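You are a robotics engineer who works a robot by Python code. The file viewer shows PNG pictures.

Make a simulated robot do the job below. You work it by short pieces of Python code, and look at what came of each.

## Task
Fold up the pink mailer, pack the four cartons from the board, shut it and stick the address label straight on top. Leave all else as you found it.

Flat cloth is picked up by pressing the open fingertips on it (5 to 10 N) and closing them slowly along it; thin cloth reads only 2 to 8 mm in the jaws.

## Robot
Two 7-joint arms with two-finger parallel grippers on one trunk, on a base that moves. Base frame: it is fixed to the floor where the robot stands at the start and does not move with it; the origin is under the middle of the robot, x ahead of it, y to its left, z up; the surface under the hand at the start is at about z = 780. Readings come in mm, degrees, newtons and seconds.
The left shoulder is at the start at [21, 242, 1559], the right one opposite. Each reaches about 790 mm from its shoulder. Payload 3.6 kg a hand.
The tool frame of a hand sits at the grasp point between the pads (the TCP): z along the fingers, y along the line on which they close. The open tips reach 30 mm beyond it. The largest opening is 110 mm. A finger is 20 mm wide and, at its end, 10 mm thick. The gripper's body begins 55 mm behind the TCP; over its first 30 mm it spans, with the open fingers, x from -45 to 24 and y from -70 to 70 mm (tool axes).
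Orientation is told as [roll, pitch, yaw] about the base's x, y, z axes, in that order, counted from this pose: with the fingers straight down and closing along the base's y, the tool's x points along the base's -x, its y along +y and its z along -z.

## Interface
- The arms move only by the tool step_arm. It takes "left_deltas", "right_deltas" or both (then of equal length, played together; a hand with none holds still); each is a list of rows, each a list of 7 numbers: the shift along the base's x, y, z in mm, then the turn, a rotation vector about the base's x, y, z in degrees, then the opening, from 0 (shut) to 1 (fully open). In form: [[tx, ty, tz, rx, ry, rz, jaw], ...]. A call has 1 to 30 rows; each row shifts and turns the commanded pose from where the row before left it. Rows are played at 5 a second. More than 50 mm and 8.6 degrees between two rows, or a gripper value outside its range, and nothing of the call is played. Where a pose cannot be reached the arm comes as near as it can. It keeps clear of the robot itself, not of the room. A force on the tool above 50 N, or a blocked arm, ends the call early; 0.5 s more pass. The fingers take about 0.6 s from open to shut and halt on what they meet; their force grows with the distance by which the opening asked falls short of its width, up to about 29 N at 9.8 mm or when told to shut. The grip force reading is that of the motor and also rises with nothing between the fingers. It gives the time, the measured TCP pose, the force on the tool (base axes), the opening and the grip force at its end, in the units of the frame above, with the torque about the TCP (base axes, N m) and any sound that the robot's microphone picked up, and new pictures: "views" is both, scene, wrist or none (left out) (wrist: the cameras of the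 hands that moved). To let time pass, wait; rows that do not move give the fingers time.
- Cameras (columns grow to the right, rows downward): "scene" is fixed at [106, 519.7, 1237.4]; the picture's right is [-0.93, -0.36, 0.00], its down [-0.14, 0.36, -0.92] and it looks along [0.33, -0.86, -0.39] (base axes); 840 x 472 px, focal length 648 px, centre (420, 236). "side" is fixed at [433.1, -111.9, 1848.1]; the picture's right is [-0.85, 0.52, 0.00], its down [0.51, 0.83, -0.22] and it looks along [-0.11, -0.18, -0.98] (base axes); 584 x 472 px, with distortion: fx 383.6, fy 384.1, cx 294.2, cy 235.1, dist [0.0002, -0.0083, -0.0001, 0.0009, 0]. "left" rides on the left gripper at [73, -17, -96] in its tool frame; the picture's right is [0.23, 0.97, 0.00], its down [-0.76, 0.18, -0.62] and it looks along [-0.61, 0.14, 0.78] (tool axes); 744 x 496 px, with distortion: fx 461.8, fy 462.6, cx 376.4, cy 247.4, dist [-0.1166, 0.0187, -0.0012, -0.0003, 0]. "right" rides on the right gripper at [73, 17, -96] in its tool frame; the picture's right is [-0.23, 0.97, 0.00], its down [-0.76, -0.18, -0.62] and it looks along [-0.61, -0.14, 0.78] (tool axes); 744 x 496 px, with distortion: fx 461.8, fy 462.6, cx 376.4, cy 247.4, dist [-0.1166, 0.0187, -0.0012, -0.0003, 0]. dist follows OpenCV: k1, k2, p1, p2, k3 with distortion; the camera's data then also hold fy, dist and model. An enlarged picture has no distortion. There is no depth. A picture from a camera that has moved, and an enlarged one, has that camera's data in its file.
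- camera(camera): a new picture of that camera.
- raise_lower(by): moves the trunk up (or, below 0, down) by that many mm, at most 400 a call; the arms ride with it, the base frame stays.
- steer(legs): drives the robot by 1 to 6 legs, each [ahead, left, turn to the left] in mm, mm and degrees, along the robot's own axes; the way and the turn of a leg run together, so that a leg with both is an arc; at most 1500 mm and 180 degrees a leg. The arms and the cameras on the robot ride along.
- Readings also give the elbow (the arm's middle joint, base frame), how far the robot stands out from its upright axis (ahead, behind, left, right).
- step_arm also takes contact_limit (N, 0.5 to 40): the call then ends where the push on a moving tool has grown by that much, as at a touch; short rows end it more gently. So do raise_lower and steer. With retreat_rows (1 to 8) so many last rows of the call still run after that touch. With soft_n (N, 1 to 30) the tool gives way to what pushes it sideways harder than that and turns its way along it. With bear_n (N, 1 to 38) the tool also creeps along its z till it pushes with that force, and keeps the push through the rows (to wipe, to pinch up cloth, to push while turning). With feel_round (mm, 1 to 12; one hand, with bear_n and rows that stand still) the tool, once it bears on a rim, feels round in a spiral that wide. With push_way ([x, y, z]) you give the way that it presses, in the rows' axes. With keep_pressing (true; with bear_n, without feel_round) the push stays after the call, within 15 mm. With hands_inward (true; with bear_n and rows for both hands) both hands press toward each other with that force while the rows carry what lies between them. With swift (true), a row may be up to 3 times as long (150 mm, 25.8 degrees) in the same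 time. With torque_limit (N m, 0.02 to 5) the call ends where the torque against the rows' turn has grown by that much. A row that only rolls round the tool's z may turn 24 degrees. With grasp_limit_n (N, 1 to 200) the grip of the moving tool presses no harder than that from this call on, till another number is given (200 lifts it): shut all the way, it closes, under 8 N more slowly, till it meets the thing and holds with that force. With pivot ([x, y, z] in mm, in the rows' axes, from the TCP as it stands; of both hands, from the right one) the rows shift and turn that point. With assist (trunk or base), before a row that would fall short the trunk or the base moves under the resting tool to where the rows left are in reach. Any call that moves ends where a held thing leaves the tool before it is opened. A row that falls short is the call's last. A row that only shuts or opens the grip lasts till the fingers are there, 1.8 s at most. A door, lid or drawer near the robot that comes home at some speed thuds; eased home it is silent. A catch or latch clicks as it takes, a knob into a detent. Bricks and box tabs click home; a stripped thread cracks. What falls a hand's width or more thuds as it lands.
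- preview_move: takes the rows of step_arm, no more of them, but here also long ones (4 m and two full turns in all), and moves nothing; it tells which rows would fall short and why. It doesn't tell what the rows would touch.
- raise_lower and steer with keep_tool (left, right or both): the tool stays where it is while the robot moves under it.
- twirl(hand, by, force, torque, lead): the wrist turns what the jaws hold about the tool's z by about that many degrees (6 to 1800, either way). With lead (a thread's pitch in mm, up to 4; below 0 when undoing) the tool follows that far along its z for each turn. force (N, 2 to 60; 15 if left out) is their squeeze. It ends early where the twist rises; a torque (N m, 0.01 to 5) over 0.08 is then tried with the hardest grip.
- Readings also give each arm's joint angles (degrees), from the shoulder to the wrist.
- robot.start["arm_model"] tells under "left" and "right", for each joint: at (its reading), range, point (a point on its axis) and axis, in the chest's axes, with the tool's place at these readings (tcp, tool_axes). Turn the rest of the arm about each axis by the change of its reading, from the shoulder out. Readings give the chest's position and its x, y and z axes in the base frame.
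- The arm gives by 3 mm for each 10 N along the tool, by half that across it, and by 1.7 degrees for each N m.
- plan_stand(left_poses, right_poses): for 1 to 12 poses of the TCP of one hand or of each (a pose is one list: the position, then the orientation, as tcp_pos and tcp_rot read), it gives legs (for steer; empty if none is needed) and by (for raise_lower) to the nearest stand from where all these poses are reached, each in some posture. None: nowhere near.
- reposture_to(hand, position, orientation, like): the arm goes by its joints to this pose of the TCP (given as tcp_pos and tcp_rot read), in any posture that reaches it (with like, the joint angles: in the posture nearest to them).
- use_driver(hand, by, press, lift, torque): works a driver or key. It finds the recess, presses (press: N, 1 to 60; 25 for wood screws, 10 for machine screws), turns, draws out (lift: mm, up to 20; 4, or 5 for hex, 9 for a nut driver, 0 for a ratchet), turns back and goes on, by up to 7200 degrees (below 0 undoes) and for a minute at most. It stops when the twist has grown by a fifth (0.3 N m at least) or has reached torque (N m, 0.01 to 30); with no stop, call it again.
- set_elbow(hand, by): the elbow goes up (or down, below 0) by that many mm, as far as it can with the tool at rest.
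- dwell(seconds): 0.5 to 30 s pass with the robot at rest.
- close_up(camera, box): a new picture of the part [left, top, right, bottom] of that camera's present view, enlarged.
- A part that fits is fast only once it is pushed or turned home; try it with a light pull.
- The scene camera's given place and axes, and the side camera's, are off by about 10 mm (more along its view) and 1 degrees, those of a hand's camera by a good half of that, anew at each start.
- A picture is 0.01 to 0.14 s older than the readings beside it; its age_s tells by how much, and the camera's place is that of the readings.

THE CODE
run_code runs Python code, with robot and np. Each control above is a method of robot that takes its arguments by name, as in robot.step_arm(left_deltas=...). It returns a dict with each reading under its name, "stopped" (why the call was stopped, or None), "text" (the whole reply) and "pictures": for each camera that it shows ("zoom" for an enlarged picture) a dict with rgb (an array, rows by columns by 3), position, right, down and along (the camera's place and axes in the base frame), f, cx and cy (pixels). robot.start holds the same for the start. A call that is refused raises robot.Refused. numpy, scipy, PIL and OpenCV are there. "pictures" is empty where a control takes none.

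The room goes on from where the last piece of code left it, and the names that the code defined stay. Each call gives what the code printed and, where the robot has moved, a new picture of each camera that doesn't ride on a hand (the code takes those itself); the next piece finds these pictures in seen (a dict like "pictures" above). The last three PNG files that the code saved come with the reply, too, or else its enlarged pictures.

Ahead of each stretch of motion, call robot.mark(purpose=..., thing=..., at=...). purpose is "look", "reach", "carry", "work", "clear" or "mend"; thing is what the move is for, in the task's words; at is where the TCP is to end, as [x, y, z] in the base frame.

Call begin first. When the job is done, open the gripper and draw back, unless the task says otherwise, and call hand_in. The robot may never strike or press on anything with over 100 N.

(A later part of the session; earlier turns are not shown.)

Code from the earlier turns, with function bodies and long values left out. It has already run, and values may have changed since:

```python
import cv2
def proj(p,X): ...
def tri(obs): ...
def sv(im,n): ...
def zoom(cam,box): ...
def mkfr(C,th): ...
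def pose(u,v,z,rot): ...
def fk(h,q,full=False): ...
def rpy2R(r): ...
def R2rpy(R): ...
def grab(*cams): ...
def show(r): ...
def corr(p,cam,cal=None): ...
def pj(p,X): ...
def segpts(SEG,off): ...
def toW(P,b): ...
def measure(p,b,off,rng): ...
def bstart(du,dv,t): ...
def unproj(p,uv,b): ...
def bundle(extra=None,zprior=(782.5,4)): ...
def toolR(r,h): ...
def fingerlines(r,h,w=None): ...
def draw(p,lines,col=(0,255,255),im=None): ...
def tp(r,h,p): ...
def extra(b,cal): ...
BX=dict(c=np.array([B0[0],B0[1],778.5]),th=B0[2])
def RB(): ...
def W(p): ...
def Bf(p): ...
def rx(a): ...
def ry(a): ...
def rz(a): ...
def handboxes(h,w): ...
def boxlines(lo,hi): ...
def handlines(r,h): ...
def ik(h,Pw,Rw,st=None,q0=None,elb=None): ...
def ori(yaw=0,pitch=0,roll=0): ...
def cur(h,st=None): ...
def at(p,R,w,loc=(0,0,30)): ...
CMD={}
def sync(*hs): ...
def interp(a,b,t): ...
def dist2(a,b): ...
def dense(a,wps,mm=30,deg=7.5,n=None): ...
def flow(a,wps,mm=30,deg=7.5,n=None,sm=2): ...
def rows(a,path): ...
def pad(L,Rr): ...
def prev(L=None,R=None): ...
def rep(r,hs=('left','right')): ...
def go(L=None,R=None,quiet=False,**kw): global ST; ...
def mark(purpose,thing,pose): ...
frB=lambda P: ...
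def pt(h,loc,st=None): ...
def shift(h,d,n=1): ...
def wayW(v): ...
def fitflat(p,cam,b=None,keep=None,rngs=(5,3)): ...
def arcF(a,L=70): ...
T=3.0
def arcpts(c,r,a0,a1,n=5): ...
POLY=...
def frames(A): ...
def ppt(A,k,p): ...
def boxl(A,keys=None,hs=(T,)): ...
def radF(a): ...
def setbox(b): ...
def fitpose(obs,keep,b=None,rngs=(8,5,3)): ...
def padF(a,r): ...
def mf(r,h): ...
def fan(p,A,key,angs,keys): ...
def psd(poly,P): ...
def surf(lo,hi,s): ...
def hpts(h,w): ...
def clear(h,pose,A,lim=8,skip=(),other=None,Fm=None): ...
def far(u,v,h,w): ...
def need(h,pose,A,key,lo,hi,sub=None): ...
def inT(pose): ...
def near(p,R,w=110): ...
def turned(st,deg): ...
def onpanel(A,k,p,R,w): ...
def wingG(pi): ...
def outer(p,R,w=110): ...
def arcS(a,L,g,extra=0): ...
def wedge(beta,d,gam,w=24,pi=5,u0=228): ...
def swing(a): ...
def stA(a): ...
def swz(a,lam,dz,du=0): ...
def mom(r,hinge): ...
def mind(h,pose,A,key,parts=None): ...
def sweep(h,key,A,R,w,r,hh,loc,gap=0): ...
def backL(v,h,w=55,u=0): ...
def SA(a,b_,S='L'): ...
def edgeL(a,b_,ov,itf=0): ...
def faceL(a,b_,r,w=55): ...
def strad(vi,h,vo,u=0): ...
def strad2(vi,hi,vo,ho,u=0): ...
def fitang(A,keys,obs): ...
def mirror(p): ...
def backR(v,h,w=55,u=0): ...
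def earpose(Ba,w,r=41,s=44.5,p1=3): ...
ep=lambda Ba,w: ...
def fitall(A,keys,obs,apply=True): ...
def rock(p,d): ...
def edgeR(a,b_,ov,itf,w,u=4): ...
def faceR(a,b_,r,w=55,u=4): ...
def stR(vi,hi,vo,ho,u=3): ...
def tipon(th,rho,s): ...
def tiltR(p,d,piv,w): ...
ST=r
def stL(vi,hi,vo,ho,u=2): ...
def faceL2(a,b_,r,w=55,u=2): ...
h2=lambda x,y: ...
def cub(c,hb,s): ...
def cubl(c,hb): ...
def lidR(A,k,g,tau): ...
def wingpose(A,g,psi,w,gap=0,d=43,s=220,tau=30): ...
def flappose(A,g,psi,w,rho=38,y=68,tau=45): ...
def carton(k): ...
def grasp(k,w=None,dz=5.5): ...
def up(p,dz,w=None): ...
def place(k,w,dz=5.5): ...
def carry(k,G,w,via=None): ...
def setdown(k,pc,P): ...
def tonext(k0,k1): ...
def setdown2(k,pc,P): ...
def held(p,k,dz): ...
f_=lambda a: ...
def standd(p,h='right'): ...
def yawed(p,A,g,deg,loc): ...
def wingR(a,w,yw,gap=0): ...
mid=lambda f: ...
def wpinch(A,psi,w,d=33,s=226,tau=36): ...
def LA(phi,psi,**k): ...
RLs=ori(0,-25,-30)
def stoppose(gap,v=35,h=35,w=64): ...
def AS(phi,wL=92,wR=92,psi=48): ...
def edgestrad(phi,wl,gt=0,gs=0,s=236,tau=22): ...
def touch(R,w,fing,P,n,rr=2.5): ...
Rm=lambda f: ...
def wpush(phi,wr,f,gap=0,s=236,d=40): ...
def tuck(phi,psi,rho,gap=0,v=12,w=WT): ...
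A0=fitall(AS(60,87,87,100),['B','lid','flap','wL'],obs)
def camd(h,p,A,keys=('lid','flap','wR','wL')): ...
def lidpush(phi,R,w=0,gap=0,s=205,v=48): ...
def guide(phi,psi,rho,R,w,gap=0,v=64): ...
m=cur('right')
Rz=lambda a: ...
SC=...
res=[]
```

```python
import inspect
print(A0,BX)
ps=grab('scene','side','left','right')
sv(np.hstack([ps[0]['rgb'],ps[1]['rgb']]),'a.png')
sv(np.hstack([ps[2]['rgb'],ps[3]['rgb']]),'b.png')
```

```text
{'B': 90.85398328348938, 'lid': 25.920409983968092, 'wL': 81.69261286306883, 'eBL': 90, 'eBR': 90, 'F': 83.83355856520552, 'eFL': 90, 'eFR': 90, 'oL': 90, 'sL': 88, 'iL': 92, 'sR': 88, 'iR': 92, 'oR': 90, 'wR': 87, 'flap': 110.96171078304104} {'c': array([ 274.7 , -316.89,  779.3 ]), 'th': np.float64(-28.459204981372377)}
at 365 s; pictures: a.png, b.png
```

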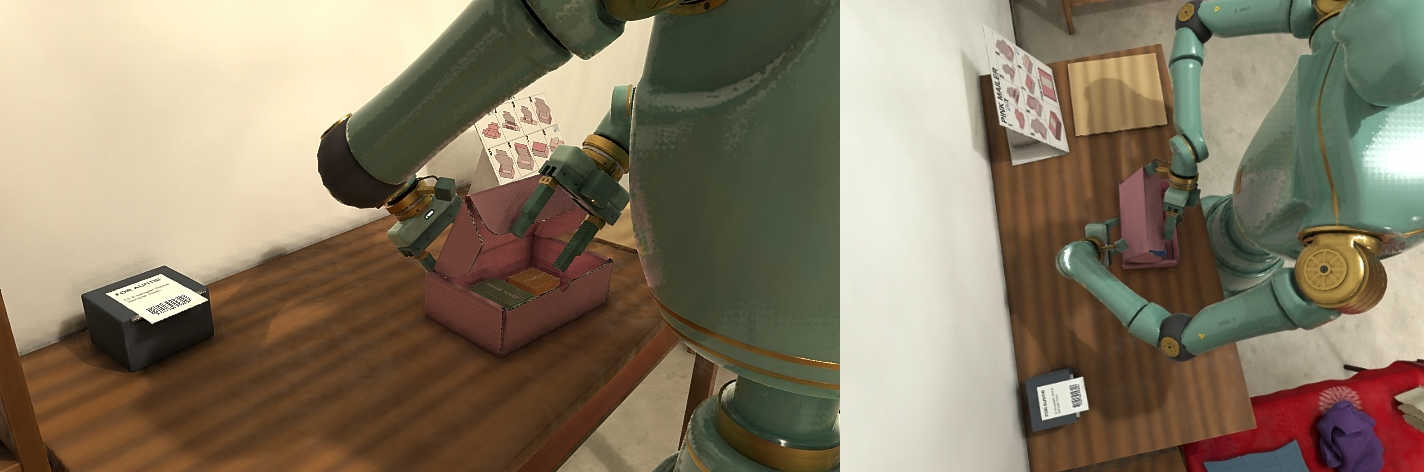

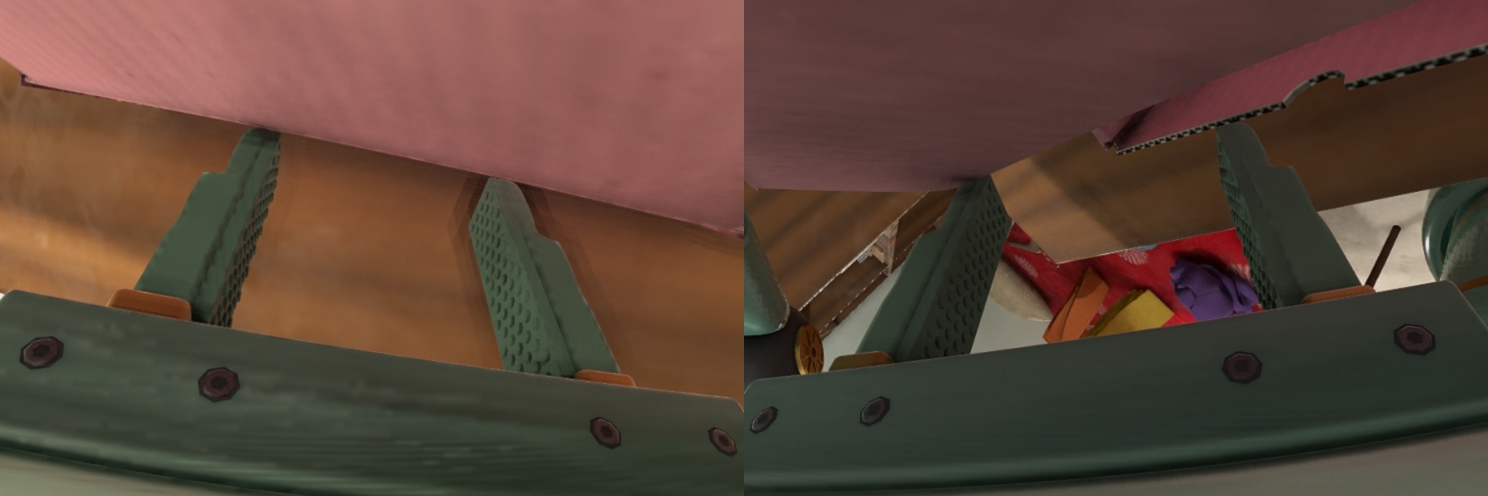

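```python
sync('left','right')
m=cur('right');l=cur('left');print(m,l)
print(CMD['left'][2],CMD['right'][2])
z=zoom('scene',[380,140,640,370]);sv(z['rgb'],'a.png')
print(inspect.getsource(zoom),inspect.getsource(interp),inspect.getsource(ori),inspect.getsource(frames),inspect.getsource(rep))
print(POLY['flap'],POLY['wL'],POLY['lid'],POLY['F'])
for phi in (63,60,56,50,45,41,37,33,28,24,21,15,10,5,0):
    p=lidpush(phi,RLs,0,0);print(phi,p[0].round(0),clear('left',p,AS(phi,88,88,104),lim=6)[:3],camd('left',p,AS(phi,88,88,104),('lid',)))
```

```text
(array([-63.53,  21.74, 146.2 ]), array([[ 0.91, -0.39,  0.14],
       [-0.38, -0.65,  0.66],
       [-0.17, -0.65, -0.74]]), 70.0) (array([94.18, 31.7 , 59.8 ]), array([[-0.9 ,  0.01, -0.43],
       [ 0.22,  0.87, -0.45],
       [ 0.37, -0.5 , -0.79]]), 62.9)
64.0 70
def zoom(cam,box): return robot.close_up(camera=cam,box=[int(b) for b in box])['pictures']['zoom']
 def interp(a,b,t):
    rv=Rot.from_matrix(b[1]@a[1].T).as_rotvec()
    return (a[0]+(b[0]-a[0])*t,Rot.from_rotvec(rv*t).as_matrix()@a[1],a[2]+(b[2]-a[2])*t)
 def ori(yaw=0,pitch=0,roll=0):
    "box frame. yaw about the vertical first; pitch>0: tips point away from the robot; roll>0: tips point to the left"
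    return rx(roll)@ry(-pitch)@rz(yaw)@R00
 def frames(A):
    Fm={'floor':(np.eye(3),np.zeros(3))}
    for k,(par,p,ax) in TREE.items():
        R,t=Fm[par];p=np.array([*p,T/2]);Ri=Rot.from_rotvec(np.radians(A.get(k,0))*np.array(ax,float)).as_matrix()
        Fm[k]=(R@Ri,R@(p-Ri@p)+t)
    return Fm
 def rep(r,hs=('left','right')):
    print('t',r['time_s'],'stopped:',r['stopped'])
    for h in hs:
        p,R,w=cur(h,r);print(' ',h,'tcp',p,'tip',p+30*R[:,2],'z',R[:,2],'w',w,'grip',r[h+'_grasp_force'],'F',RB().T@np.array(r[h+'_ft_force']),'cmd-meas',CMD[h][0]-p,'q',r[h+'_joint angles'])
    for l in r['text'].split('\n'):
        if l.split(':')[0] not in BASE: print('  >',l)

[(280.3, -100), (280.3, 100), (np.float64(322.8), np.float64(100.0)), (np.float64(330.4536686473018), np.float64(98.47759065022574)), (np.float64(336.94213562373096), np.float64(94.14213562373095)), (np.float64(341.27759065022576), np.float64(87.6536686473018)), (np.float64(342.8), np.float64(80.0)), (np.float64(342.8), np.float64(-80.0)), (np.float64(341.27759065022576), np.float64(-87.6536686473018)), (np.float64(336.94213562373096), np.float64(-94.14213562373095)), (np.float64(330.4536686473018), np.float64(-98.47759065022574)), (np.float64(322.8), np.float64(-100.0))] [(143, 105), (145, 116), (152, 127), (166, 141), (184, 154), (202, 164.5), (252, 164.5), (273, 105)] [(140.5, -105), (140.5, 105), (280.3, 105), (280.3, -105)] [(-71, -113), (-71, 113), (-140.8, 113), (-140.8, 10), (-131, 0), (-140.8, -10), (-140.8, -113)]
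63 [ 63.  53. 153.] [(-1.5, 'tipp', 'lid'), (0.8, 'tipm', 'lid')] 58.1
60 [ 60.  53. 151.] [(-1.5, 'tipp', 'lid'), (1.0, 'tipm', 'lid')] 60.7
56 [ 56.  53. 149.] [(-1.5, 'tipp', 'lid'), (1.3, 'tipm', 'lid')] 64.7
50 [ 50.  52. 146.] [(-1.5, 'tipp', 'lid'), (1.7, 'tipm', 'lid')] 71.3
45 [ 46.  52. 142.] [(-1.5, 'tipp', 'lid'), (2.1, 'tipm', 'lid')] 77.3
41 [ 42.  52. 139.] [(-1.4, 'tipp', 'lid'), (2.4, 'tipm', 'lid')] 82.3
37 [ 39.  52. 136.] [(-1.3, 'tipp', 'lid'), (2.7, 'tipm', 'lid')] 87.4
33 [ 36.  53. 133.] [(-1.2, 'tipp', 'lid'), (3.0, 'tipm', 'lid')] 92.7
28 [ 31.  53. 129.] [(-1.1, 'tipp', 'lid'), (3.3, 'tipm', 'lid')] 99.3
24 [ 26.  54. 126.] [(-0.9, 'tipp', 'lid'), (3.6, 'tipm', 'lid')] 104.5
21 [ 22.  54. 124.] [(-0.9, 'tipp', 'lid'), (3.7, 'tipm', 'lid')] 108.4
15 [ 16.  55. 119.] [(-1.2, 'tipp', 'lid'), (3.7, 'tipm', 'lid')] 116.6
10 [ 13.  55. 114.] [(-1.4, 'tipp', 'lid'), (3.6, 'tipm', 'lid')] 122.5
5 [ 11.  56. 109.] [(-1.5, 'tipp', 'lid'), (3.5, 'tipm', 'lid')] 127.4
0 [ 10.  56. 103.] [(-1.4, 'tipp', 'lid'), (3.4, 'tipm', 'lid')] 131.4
at 365 s; pictures: a.png
```

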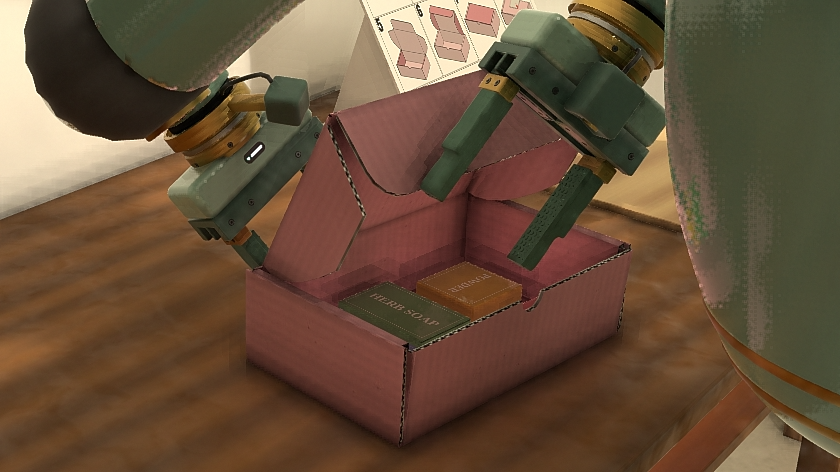

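```python
SC=[(60,107,55),(56,105,50),(50,104,47),(45,104,45),(41,104,44),(37,104,44),(33,104,43),(28,104,42),(24,103.5,41),(21,102,40)]
Re=rx(-20)@ry(-6)@m[1]
def plan(s,wR=62,v=48):
    Lp=[];Rp=[]
    for i,(phi,psi,rho) in enumerate(SC):
        t=min(1,(i+1)/3);R=interp(m,(m[0],Re,70),t)[1]
        Rp.append(guide(phi,psi,rho,R,70+(wR-70)*t));Lp.append(lidpush(phi,RLs,0,0,s,v))
    return Lp,Rp
for s in (205,230,245):
    Lp,Rp=plan(s,70);print('s',s)
    for (phi,psi,rho),a,b in zip(SC,Lp,Rp):
        A=AS(phi,88,88,psi)
        print(phi,a[0].round(0),b[0].round(0),[c for c in clear('right',b,A,lim=8,other=a) if not(c[1]=='tipm' and c[2]=='flap')][:4],camd('right',b,A))
Lp,Rp=plan(230,70)
L0=flow(CMD['left'],[(l[0]+[4,8,45],RLs,35),lidpush(63,RLs,0,6,215),lidpush(63,RLs,0,2,230)],mm=35)
for p in L0: print(p[0].round(0),round(p[2]),clear('left',p,A0,lim=8,other=m)[:3])
print(prev(L0+Lp,[CMD['right']]*len(L0)+Rp))
```

```text
s 205
60 [ 60.  53. 151.] [-66.  23. 155.] [(-1.1, 'cam', 'lid'), (-0.5, 'cam', 'flap'), (6.1, 'cam', 'wR')] 13.4
56 [ 56.  53. 149.] [-70.  23. 156.] [] 25.4
50 [ 50.  52. 146.] [-77.  23. 150.] [] 38.7
45 [ 46.  52. 142.] [-81.  23. 141.] [] 37.0
41 [ 42.  52. 139.] [-85.  22. 133.] [] 35.6
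37 [ 39.  52. 136.] [-89.  22. 124.] [] 33.6
33 [ 36.  53. 133.] [-91.  22. 115.] [] 32.9
28 [ 31.  53. 129.] [-94.  22. 104.] [(7.9, 'finm', 'flap')] 32.5
24 [ 26.  54. 126.] [-96.  22.  95.] [(6.4, 'finm', 'flap')] 33.1
21 [ 22.  54. 124.] [-97.  22.  89.] [(5.7, 'finm', 'flap'), (5.9, 'tipm', 'F')] 34.0
s 230
60 [ 47.  53. 173.] [-66.  23. 155.] [(-1.1, 'cam', 'lid'), (-0.5, 'cam', 'flap'), (6.1, 'cam', 'wR')] 13.4
56 [ 42.  53. 170.] [-70.  23. 156.] [] 25.4
50 [ 34.  52. 165.] [-77.  23. 150.] [] 38.7
45 [ 28.  52. 160.] [-81.  23. 141.] [] 37.0
41 [ 23.  52. 155.] [-85.  22. 133.] [] 35.6
37 [ 19.  52. 151.] [-89.  22. 124.] [] 33.6
33 [ 15.  53. 146.] [-91.  22. 115.] [] 32.9
28 [  9.  53. 140.] [-94.  22. 104.] [(7.9, 'finm', 'flap')] 32.5
24 [  3.  54. 136.] [-96.  22.  95.] [(6.4, 'finm', 'flap')] 33.1
21 [ -1.  54. 133.] [-97.  22.  89.] [(5.7, 'finm', 'flap'), (5.9, 'tipm', 'F')] 34.0
s 245
60 [ 40.  53. 186.] [-66.  23. 155.] [(-1.1, 'cam', 'lid'), (-0.5, 'cam', 'flap'), (6.1, 'cam', 'wR')] 13.4
56 [ 33.  53. 182.] [-70.  23. 156.] [] 25.4
50 [ 24.  52. 176.] [-77.  23. 150.] [] 38.7
45 [ 17.  52. 170.] [-81.  23. 141.] [] 37.0
41 [ 12.  52. 165.] [-85.  22. 133.] [] 35.6
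37 [  7.  52. 160.] [-89.  22. 124.] [] 33.6
33 [  2.  53. 154.] [-91.  22. 115.] [] 32.9
28 [ -4.  53. 147.] [-94.  22. 104.] [(7.9, 'finm', 'flap')] 32.5
24 [-10.  54. 142.] [-96.  22.  95.] [(6.4, 'finm', 'flap')] 33.1
21 [-15.  54. 138.] [-97.  22.  89.] [(5.7, 'finm', 'flap'), (5.9, 'tipm', 'F')] 34.0
[92. 38. 91.] 44 [(-1.1, 'tipp', 'B'), (3.9, 'tipm', 'lid'), (4.9, 'tipp', 'lid')]
[ 85.  43. 121.] 26 [(0.4, 'tipp', 'lid')]
[ 71.  48. 149.] 12 [(2.3, 'tipp', 'lid'), (7.1, 'tipm', 'lid')]
[ 53.  53. 176.] 0 [(0.1, 'tipp', 'lid'), (2.4, 'tipm', 'lid')]
every row is in reach
at 365 s; pictures: scene, side
```

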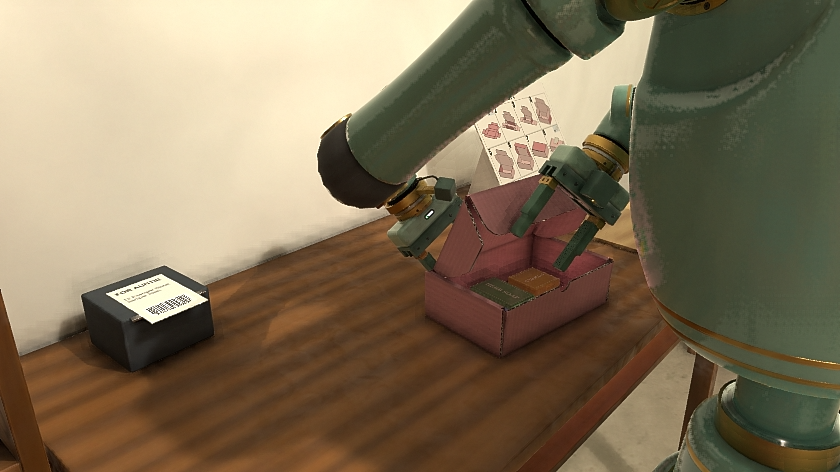

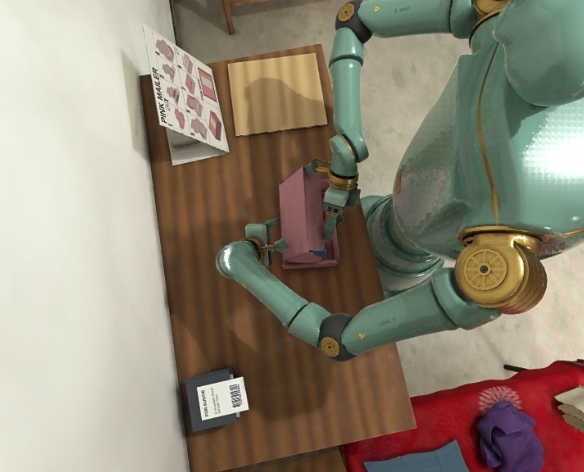

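```python
L0=[(l[0]+[5,6,28],RLs,46),(l[0]+[0,12,58],RLs,28),lidpush(63,RLs,12,8,200),lidpush(63,RLs,0,6,221),lidpush(63,RLs,0,3,230)]
for p in L0: print(p[0].round(0),round(p[2]),clear('left',p,A0,lim=8,other=m)[:3])
mark('reach','pink mailer lid',L0[-1])
r=go(L0,None)
ps=grab('left','right');z=zoom('scene',[380,100,640,370]);sv(z['rgb'],'a.png');sv(np.hstack([p['rgb'] for p in ps]),'b.png')
```

```text
[99. 38. 88.] 46 [(5.7, 'tipp', 'B')]
[ 94.  44. 118.] 28 [(7.4, 'tipp', 'lid')]
[ 72.  48. 155.] 12 [(6.3, 'tipp', 'lid')]
[ 61.  53. 170.] 0 [(4.2, 'tipp', 'lid'), (6.4, 'tipm', 'lid')]
[ 54.  53. 176.] 0 [(1.1, 'tipp', 'lid'), (3.4, 'tipm', 'lid')]
t 366.4 stopped: None
  left tcp [ 53.18  56.56 175.4 ] tip [ 40.61  42.87 151.85] z [-0.42 -0.46 -0.78] w 0.0 grip 22.5 F [ 2.    0.29 -0.3 ] cmd-meas [ 0.91 -3.76  0.91] q [49.8, 44.5, -58.5, 99.1, 127.1, -99.0, 78.7]
  right tcp [-63.67  21.78 146.  ] tip [-59.56  41.44 123.72] z [ 0.14  0.66 -0.74] w 69.7 grip 0.1 F [-1.54 -0.72  1.1 ] cmd-meas [ 0.14 -0.04  0.2 ] q [63.0, 18.7, -99.5, 114.5, 58.7, -52.0, -47.7]
  > left joints allow a turn about the tool's z of: [290.0, -140.0]
  > stops so far: 1, the hardest at 60 N
at 366 s; pictures: scene, side, a.png, b.png
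```

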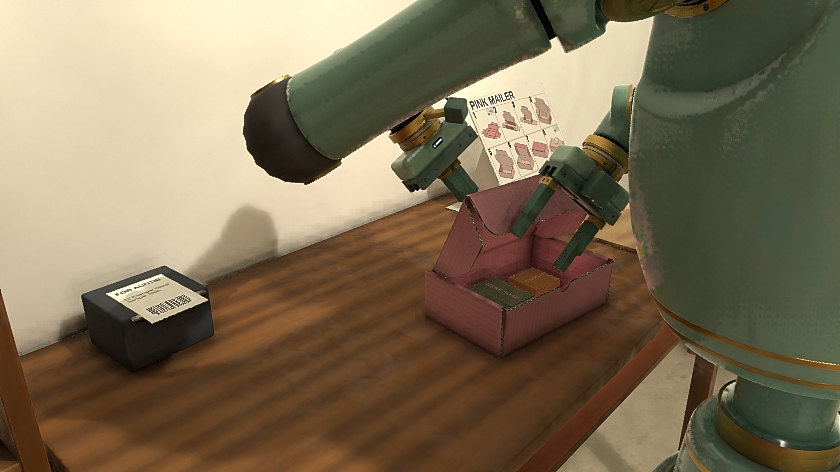

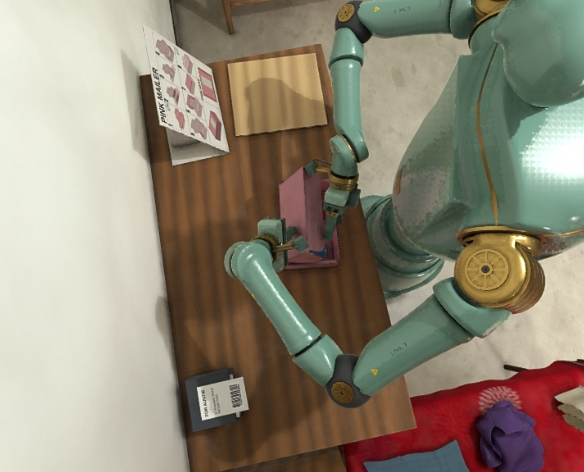

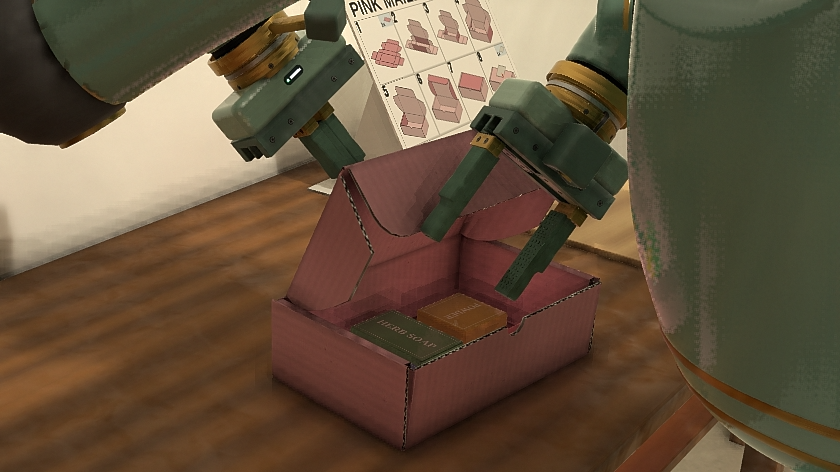

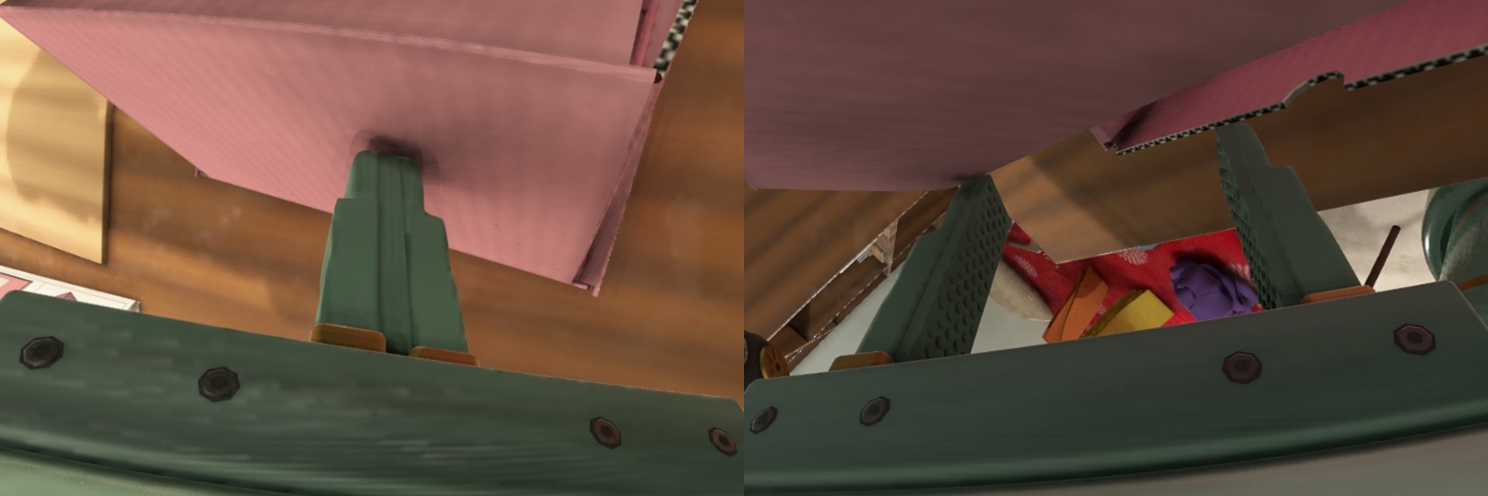

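```python
Lp,Rp=plan(230,70)
mark('work','pink mailer lid',Lp[3])
r=go(Lp[:4],Rp[:4],contact_limit=9)
ps=grab('left','right');z=zoom('scene',[380,130,640,370]);sv(z['rgb'],'a.png');sv(np.hstack([p['rgb'] for p in ps]),'b.png')
```

```text
t 367.8 stopped: stopped in row 3 (left hand): the force on the tool changed by as much as was asked; the commanded pose now lies on the row's line, as far along as the tool got
  left tcp [ 48.07  54.02 173.5 ] tip [ 35.4   40.28 150.04] z [-0.42 -0.46 -0.78] w 0.0 grip 22.9 F [ 0.84 -0.91  0.3 ] cmd-meas [-20.16  -1.57 -13.79] q [49.1, 44.9, -58.7, 100.2, 126.6, -98.2, 78.8]
  right tcp [-66.64  22.44 155.7 ] tip [-61.59  38.33 130.76] z [ 0.17  0.53 -0.83] w 70.2 grip 0.2 F [-0.85  0.11  1.4 ] cmd-meas [-14.82   0.1  -14.89] q [67.5, 13.9, -101.1, 116.5, 62.0, -65.7, -38.9]
  > left joints allow a turn about the tool's z of: [290.0, -140.0]
  > right joints allow a turn about the tool's z of: [240.0, -230.0]
  > stops so far: 1, the hardest at 60 N
  > stopped in row 3 (left hand): the force on the tool changed by as much as was asked; the commanded pose now lies on the row's line, as far along as the tool got
at 368 s; pictures: scene, side, a.png, b.png
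```

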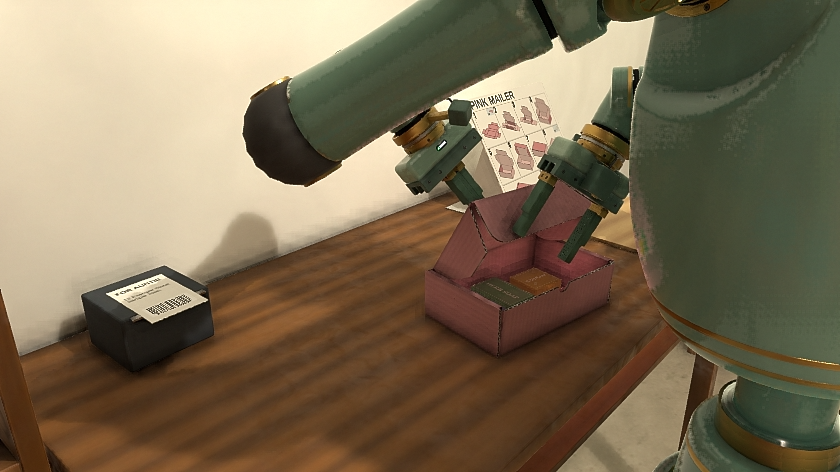

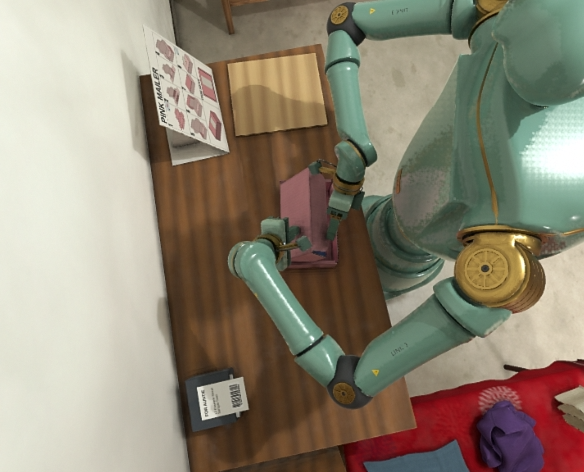

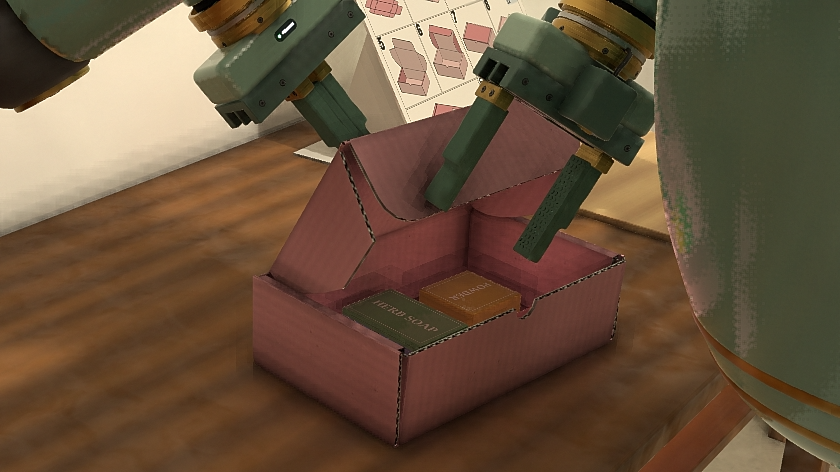

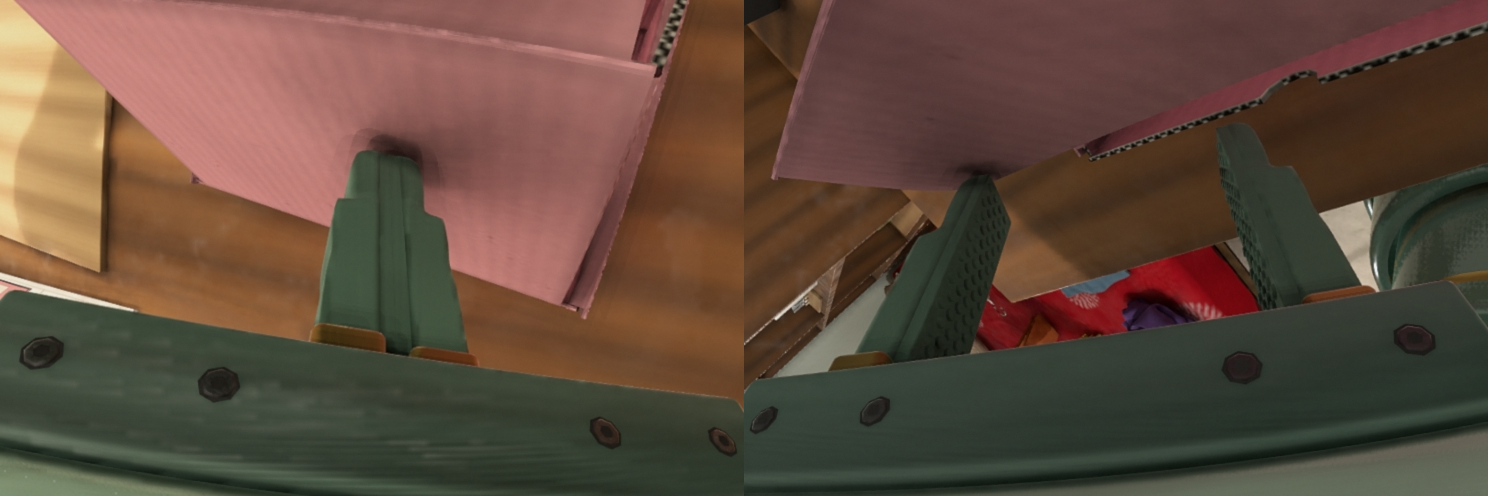

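```python
z1=zoom('scene',[415,225,515,305]);z2=zoom('scene',[515,195,625,285]);z3=zoom('side',[265,155,360,280])
z4=zoom('left',[480,30,744,340]);z5=zoom('left',[100,60,330,230])
print([z['rgb'].shape for z in (z1,z2,z3,z4,z5)])
def hs(*ims,H=600): return np.hstack([cv2.resize(i,(int(i.shape[1]*H/i.shape[0]),H),interpolation=cv2.INTER_CUBIC) for i in ims])
def br(i,g=.65): return (255*(i/255.)**g).astype(np.uint8)
sv(br(hs(z1['rgb'],z2['rgb'])),'a.png');sv(br(hs(z3['rgb'],z4['rgb'],z5['rgb'])),'b.png')
print(ST['text'][:1500])
```

```text
[(472, 840, 3), (472, 840, 3), (475, 584, 3), (500, 744, 3), (500, 744, 3)]
time_s: 367.8
left_tcp_pos: [342.7, -292.3, 952.8]
left_tcp_rot: [-32.8, 21.5, -41.5]
left_ft_force: [0.3, -1.2, 0.3]
left_wrist_torque: [-0.03, -0.01, 0.03]
left_width: 0.0
left_grasp_force: 22.9
left_joint angles: [49.1, 44.9, -58.7, 100.2, 126.6, -98.2, 78.8]
left_elbow: [409.1, 33.0, 1109.2]
right_tcp_pos: [226.8, -265.4, 935.0]
right_tcp_rot: [-33.6, -3.6, 128.5]
right_ft_force: [-0.7, 0.5, 1.4]
right_wrist_torque: [0.07, -0.05, 0.07]
right_width: 70.2
right_grasp_force: 0.2
right_joint angles: [67.5, 13.9, -101.1, 116.5, 62.0, -65.7, -38.9]
right_elbow: [10.8, -593.2, 1123.3]
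left joints allow a turn about the tool's z of: [290.0, -140.0]
right joints allow a turn about the tool's z of: [240.0, -230.0]
trunk travel left (down, up): [-385.0, 378.0]
robot x, y, heading: [-52.7, -158.6, -40.0]
stands out: [504.0, 323.0, 522.0, 352.0]
chest position: [-27.7, -179.8, 1270.8]
chest axes: [[0.7619, -0.6424, -0.0825], [0.6446, 0.7645, -0.0002], [0.0632, -0.053, 0.9966]]
stops so far: 1, the hardest at 60 N
stopped in row 3 (left hand): the force on the tool changed by as much as was asked; the commanded pose now lies on the row's line, as far along as the tool got
at 368 s; pictures: none, as the robot has not moved
```

View a.png

```text
The path a.png is not an absolute path, it should start with `/`. Maybe you meant /a.png?
```

```python
import os;print(os.getcwd())
sv(br(hs(z1['rgb'],z2['rgb'],H=500)),'c.png');sv(br(hs(z3['rgb'],z4['rgb'],z5['rgb'],H=450)),'d.png')
```

```text
/workdir/runs/start0
at 368 s; pictures: c.png, d.png
```

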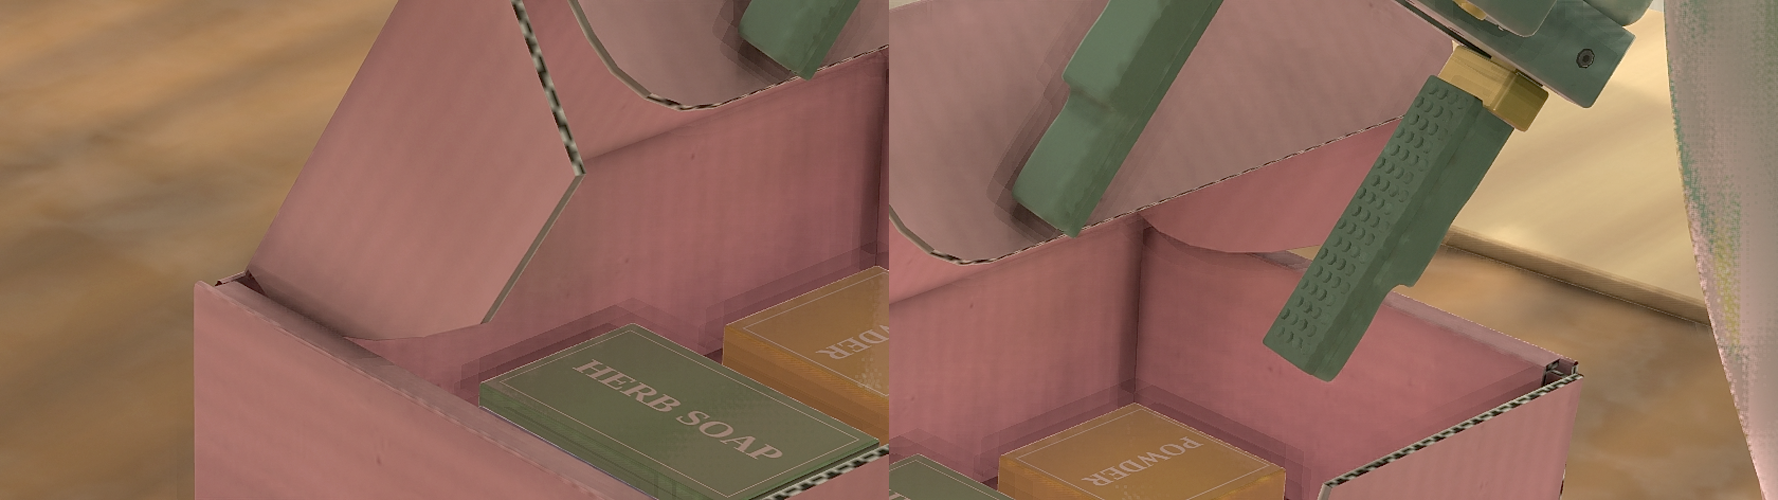

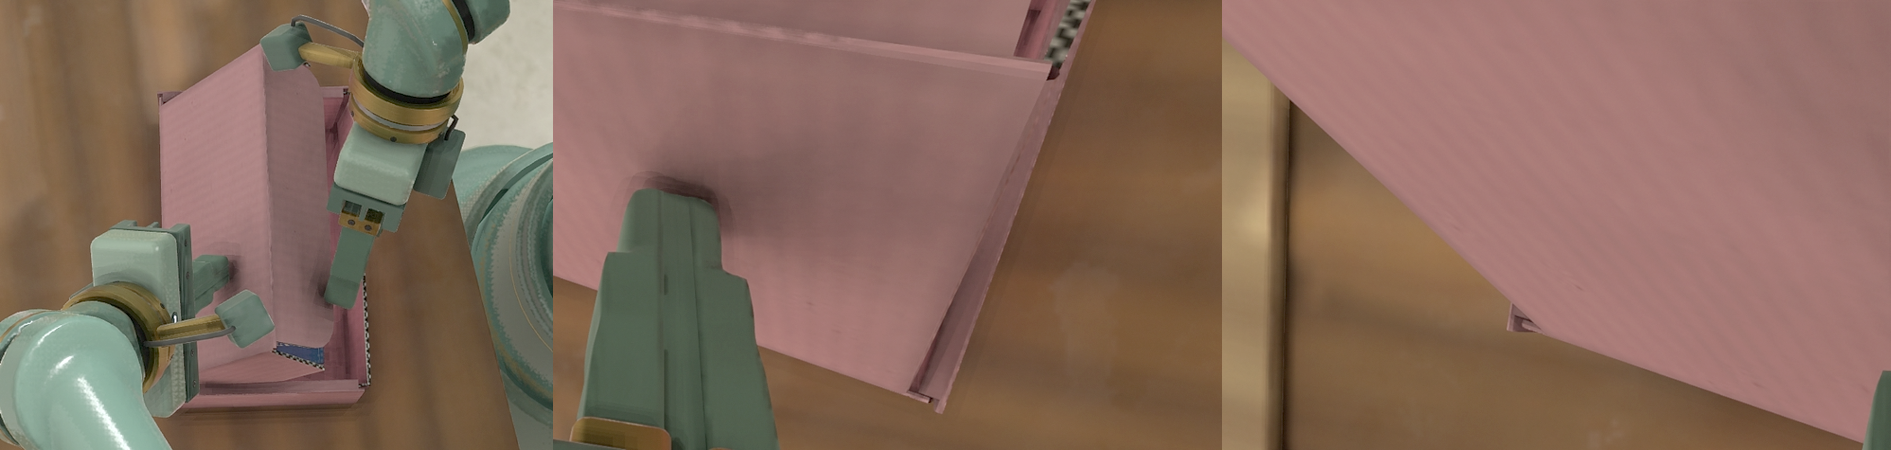

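```python
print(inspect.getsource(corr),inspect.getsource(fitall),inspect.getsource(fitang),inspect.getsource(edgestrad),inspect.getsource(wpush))
z2=zoom('scene',[522,205,602,265]);z2c=corr(z2,'scene')
ims=[br(z2['rgb'])]
for wR in (86,76):
    A=AS(60,84,wR,107)
    im=draw(z2c,boxl(A,['wR'],(T,)),im=br(z2['rgb']).copy());im=draw(z2c,boxl(A,['sR'],(0,)),(255,255,0),im);ims.append(im)
sv(np.vstack([np.hstack(ims[:2]),np.hstack([ims[2],ims[2]*0])]),'e.png')
```

```text
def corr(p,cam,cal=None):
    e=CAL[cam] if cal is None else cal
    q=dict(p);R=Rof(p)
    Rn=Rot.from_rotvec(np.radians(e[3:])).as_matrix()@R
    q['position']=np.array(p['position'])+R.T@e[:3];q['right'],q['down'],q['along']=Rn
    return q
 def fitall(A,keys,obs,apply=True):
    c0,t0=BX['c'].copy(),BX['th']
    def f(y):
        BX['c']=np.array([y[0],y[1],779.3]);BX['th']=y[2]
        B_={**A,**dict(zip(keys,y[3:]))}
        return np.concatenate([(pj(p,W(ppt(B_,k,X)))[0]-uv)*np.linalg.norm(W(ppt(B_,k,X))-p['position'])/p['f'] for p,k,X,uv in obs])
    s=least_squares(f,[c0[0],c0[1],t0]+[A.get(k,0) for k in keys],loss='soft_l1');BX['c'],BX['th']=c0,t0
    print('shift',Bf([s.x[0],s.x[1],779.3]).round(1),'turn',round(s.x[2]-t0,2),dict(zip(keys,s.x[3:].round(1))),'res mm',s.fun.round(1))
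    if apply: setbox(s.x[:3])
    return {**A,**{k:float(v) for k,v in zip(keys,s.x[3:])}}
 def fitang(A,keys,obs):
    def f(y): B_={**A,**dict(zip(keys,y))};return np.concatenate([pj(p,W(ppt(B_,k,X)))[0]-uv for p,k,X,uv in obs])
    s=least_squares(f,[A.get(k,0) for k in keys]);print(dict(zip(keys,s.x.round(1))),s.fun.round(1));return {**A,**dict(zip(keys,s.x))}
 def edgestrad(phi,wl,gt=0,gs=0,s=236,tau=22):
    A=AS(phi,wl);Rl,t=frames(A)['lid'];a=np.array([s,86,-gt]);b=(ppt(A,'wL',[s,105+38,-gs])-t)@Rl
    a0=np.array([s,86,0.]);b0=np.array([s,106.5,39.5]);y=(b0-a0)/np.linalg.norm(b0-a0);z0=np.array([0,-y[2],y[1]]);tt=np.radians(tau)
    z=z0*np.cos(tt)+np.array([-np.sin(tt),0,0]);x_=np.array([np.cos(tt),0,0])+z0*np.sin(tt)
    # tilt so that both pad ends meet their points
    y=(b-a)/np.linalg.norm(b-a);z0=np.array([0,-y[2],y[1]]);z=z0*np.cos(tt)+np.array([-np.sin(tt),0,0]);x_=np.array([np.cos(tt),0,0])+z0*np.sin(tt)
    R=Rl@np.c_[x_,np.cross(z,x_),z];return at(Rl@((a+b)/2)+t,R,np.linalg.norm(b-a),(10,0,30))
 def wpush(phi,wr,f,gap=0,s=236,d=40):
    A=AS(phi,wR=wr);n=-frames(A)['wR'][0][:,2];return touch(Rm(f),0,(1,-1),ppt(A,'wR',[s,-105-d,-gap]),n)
at 368 s; pictures: e.png
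```

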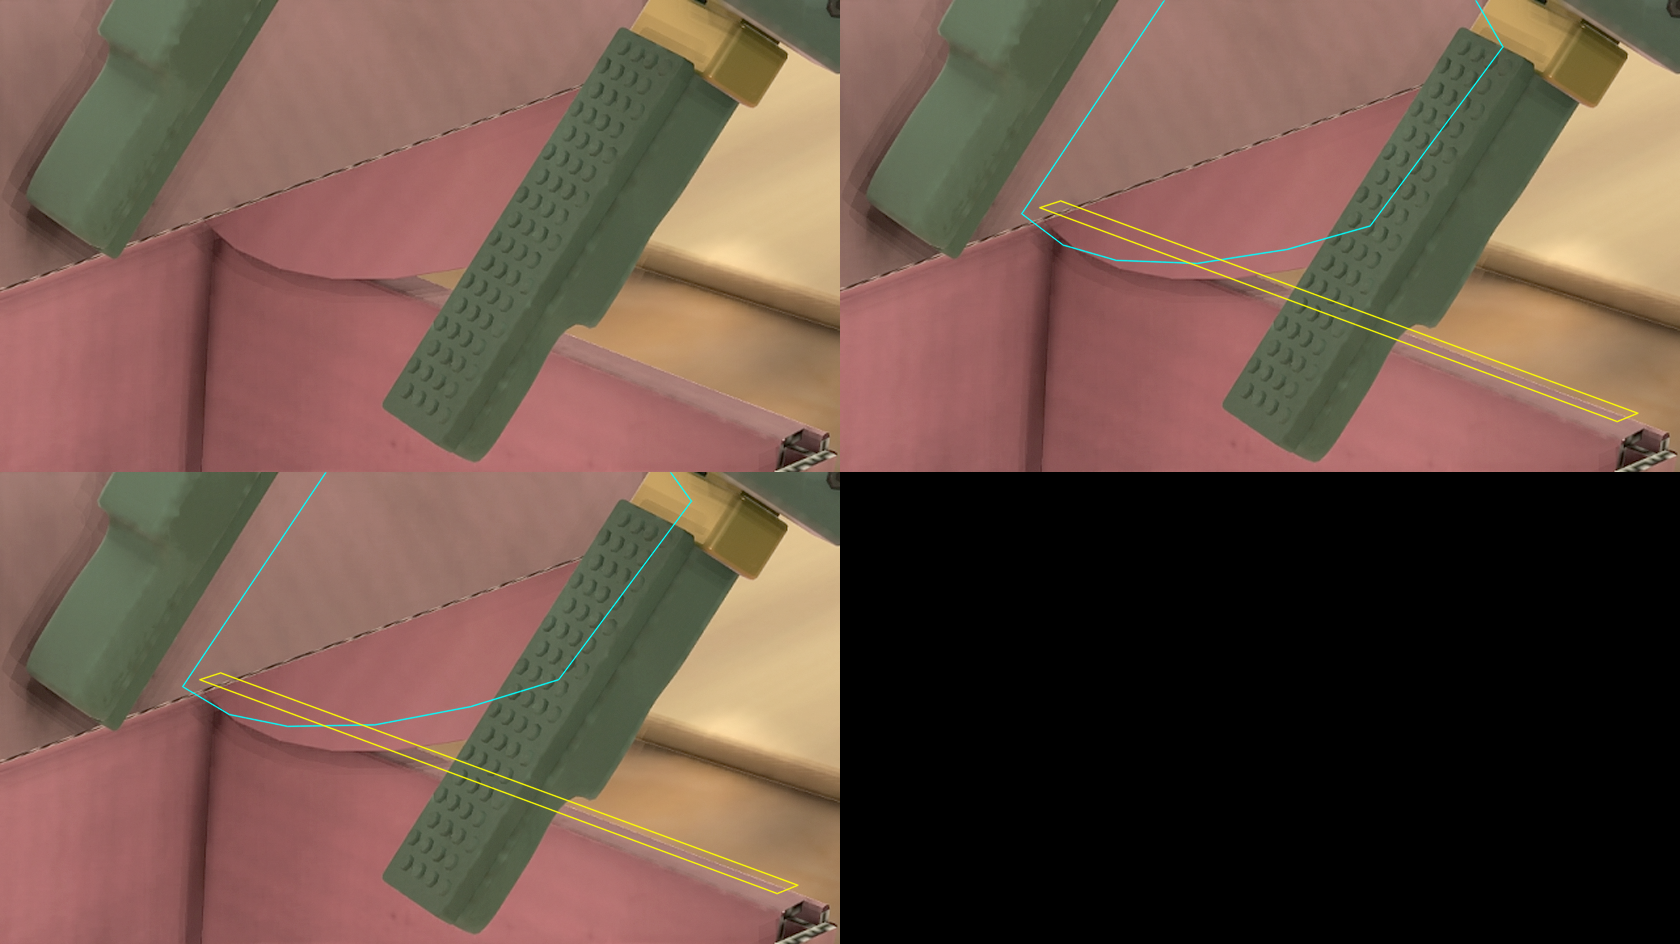

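```python
zA=zoom('scene',[415,180,625,365]);zB=zoom('side',[270,215,350,280]);zC=zoom('scene',[420,250,480,300])
zAc=corr(zA,'scene');zBc=corr(zB,'side')
A=AS(60,82,86,107)
def big(p,k=2):
    q=dict(p);q['rgb']=cv2.resize(p['rgb'],None,fx=k,fy=k,interpolation=cv2.INTER_CUBIC);q['f']=p['f']*k;q['cx']=p['cx']*k;q['cy']=p['cy']*k
    if 'fy' in q:q['fy']=p['fy']*k
    return q
a=big(zAc);b=big(zBc)
sv(br(a['rgb']),'f.png');sv(br(b['rgb']),'g.png');sv(br(zC['rgb']),'h.png')
for k,X in [('wL',[252,164.5,0]),('wL',[202,164.5,0]),('wL',[273,105,0]),('lid',[280.3,105,0]),('lid',[280.3,-105,0]),('F',[-140.8,113,0]),('F',[-140.8,-113,0]),('flap',[342.8,80,0])]:
    print(k,X,pj(a,W(ppt(A,k,X))).round(0),pj(b,W(ppt(A,k,X))).round(0))
print(POLY['oL'],POLY['sL'],POLY['iL'])
```

```text
wL [252, 164.5, 0] [[657. 362.]] [[814. 639.]]
wL [202, 164.5, 0] [[580. 488.]] [[652. 685.]]
wL [273, 105, 0] [[571. 126.]] [[581. 555.]]
lid [280.3, 105, 0] [[583. 101.]] [[598. 538.]]
lid [280.3, -105, 0] [[1112.  -58.]] [[ 519. -704.]]
F [-140.8, 113, 0] [[781. 670.]] [[1024.  675.]]
F [-140.8, -113, 0] [[1325.  416.]] [[ 929. -513.]]
flap [342.8, 80, 0] [[778. 299.]] [[845. 423.]]
[(-73, 116), (73, 116), (73, 185.5), (-73, 185.5)] [(-69, 185.5), (69, 185.5), (69, 192), (-69, 192)] [(-69, 192), (69, 192), (66, 259), (51, 259), (49, 262), (26, 262), (24, 259), (-24, 259), (-26, 262), (-49, 262), (-51, 259), (-66, 259)]
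at 368 s; pictures: f.png, g.png, h.png
```

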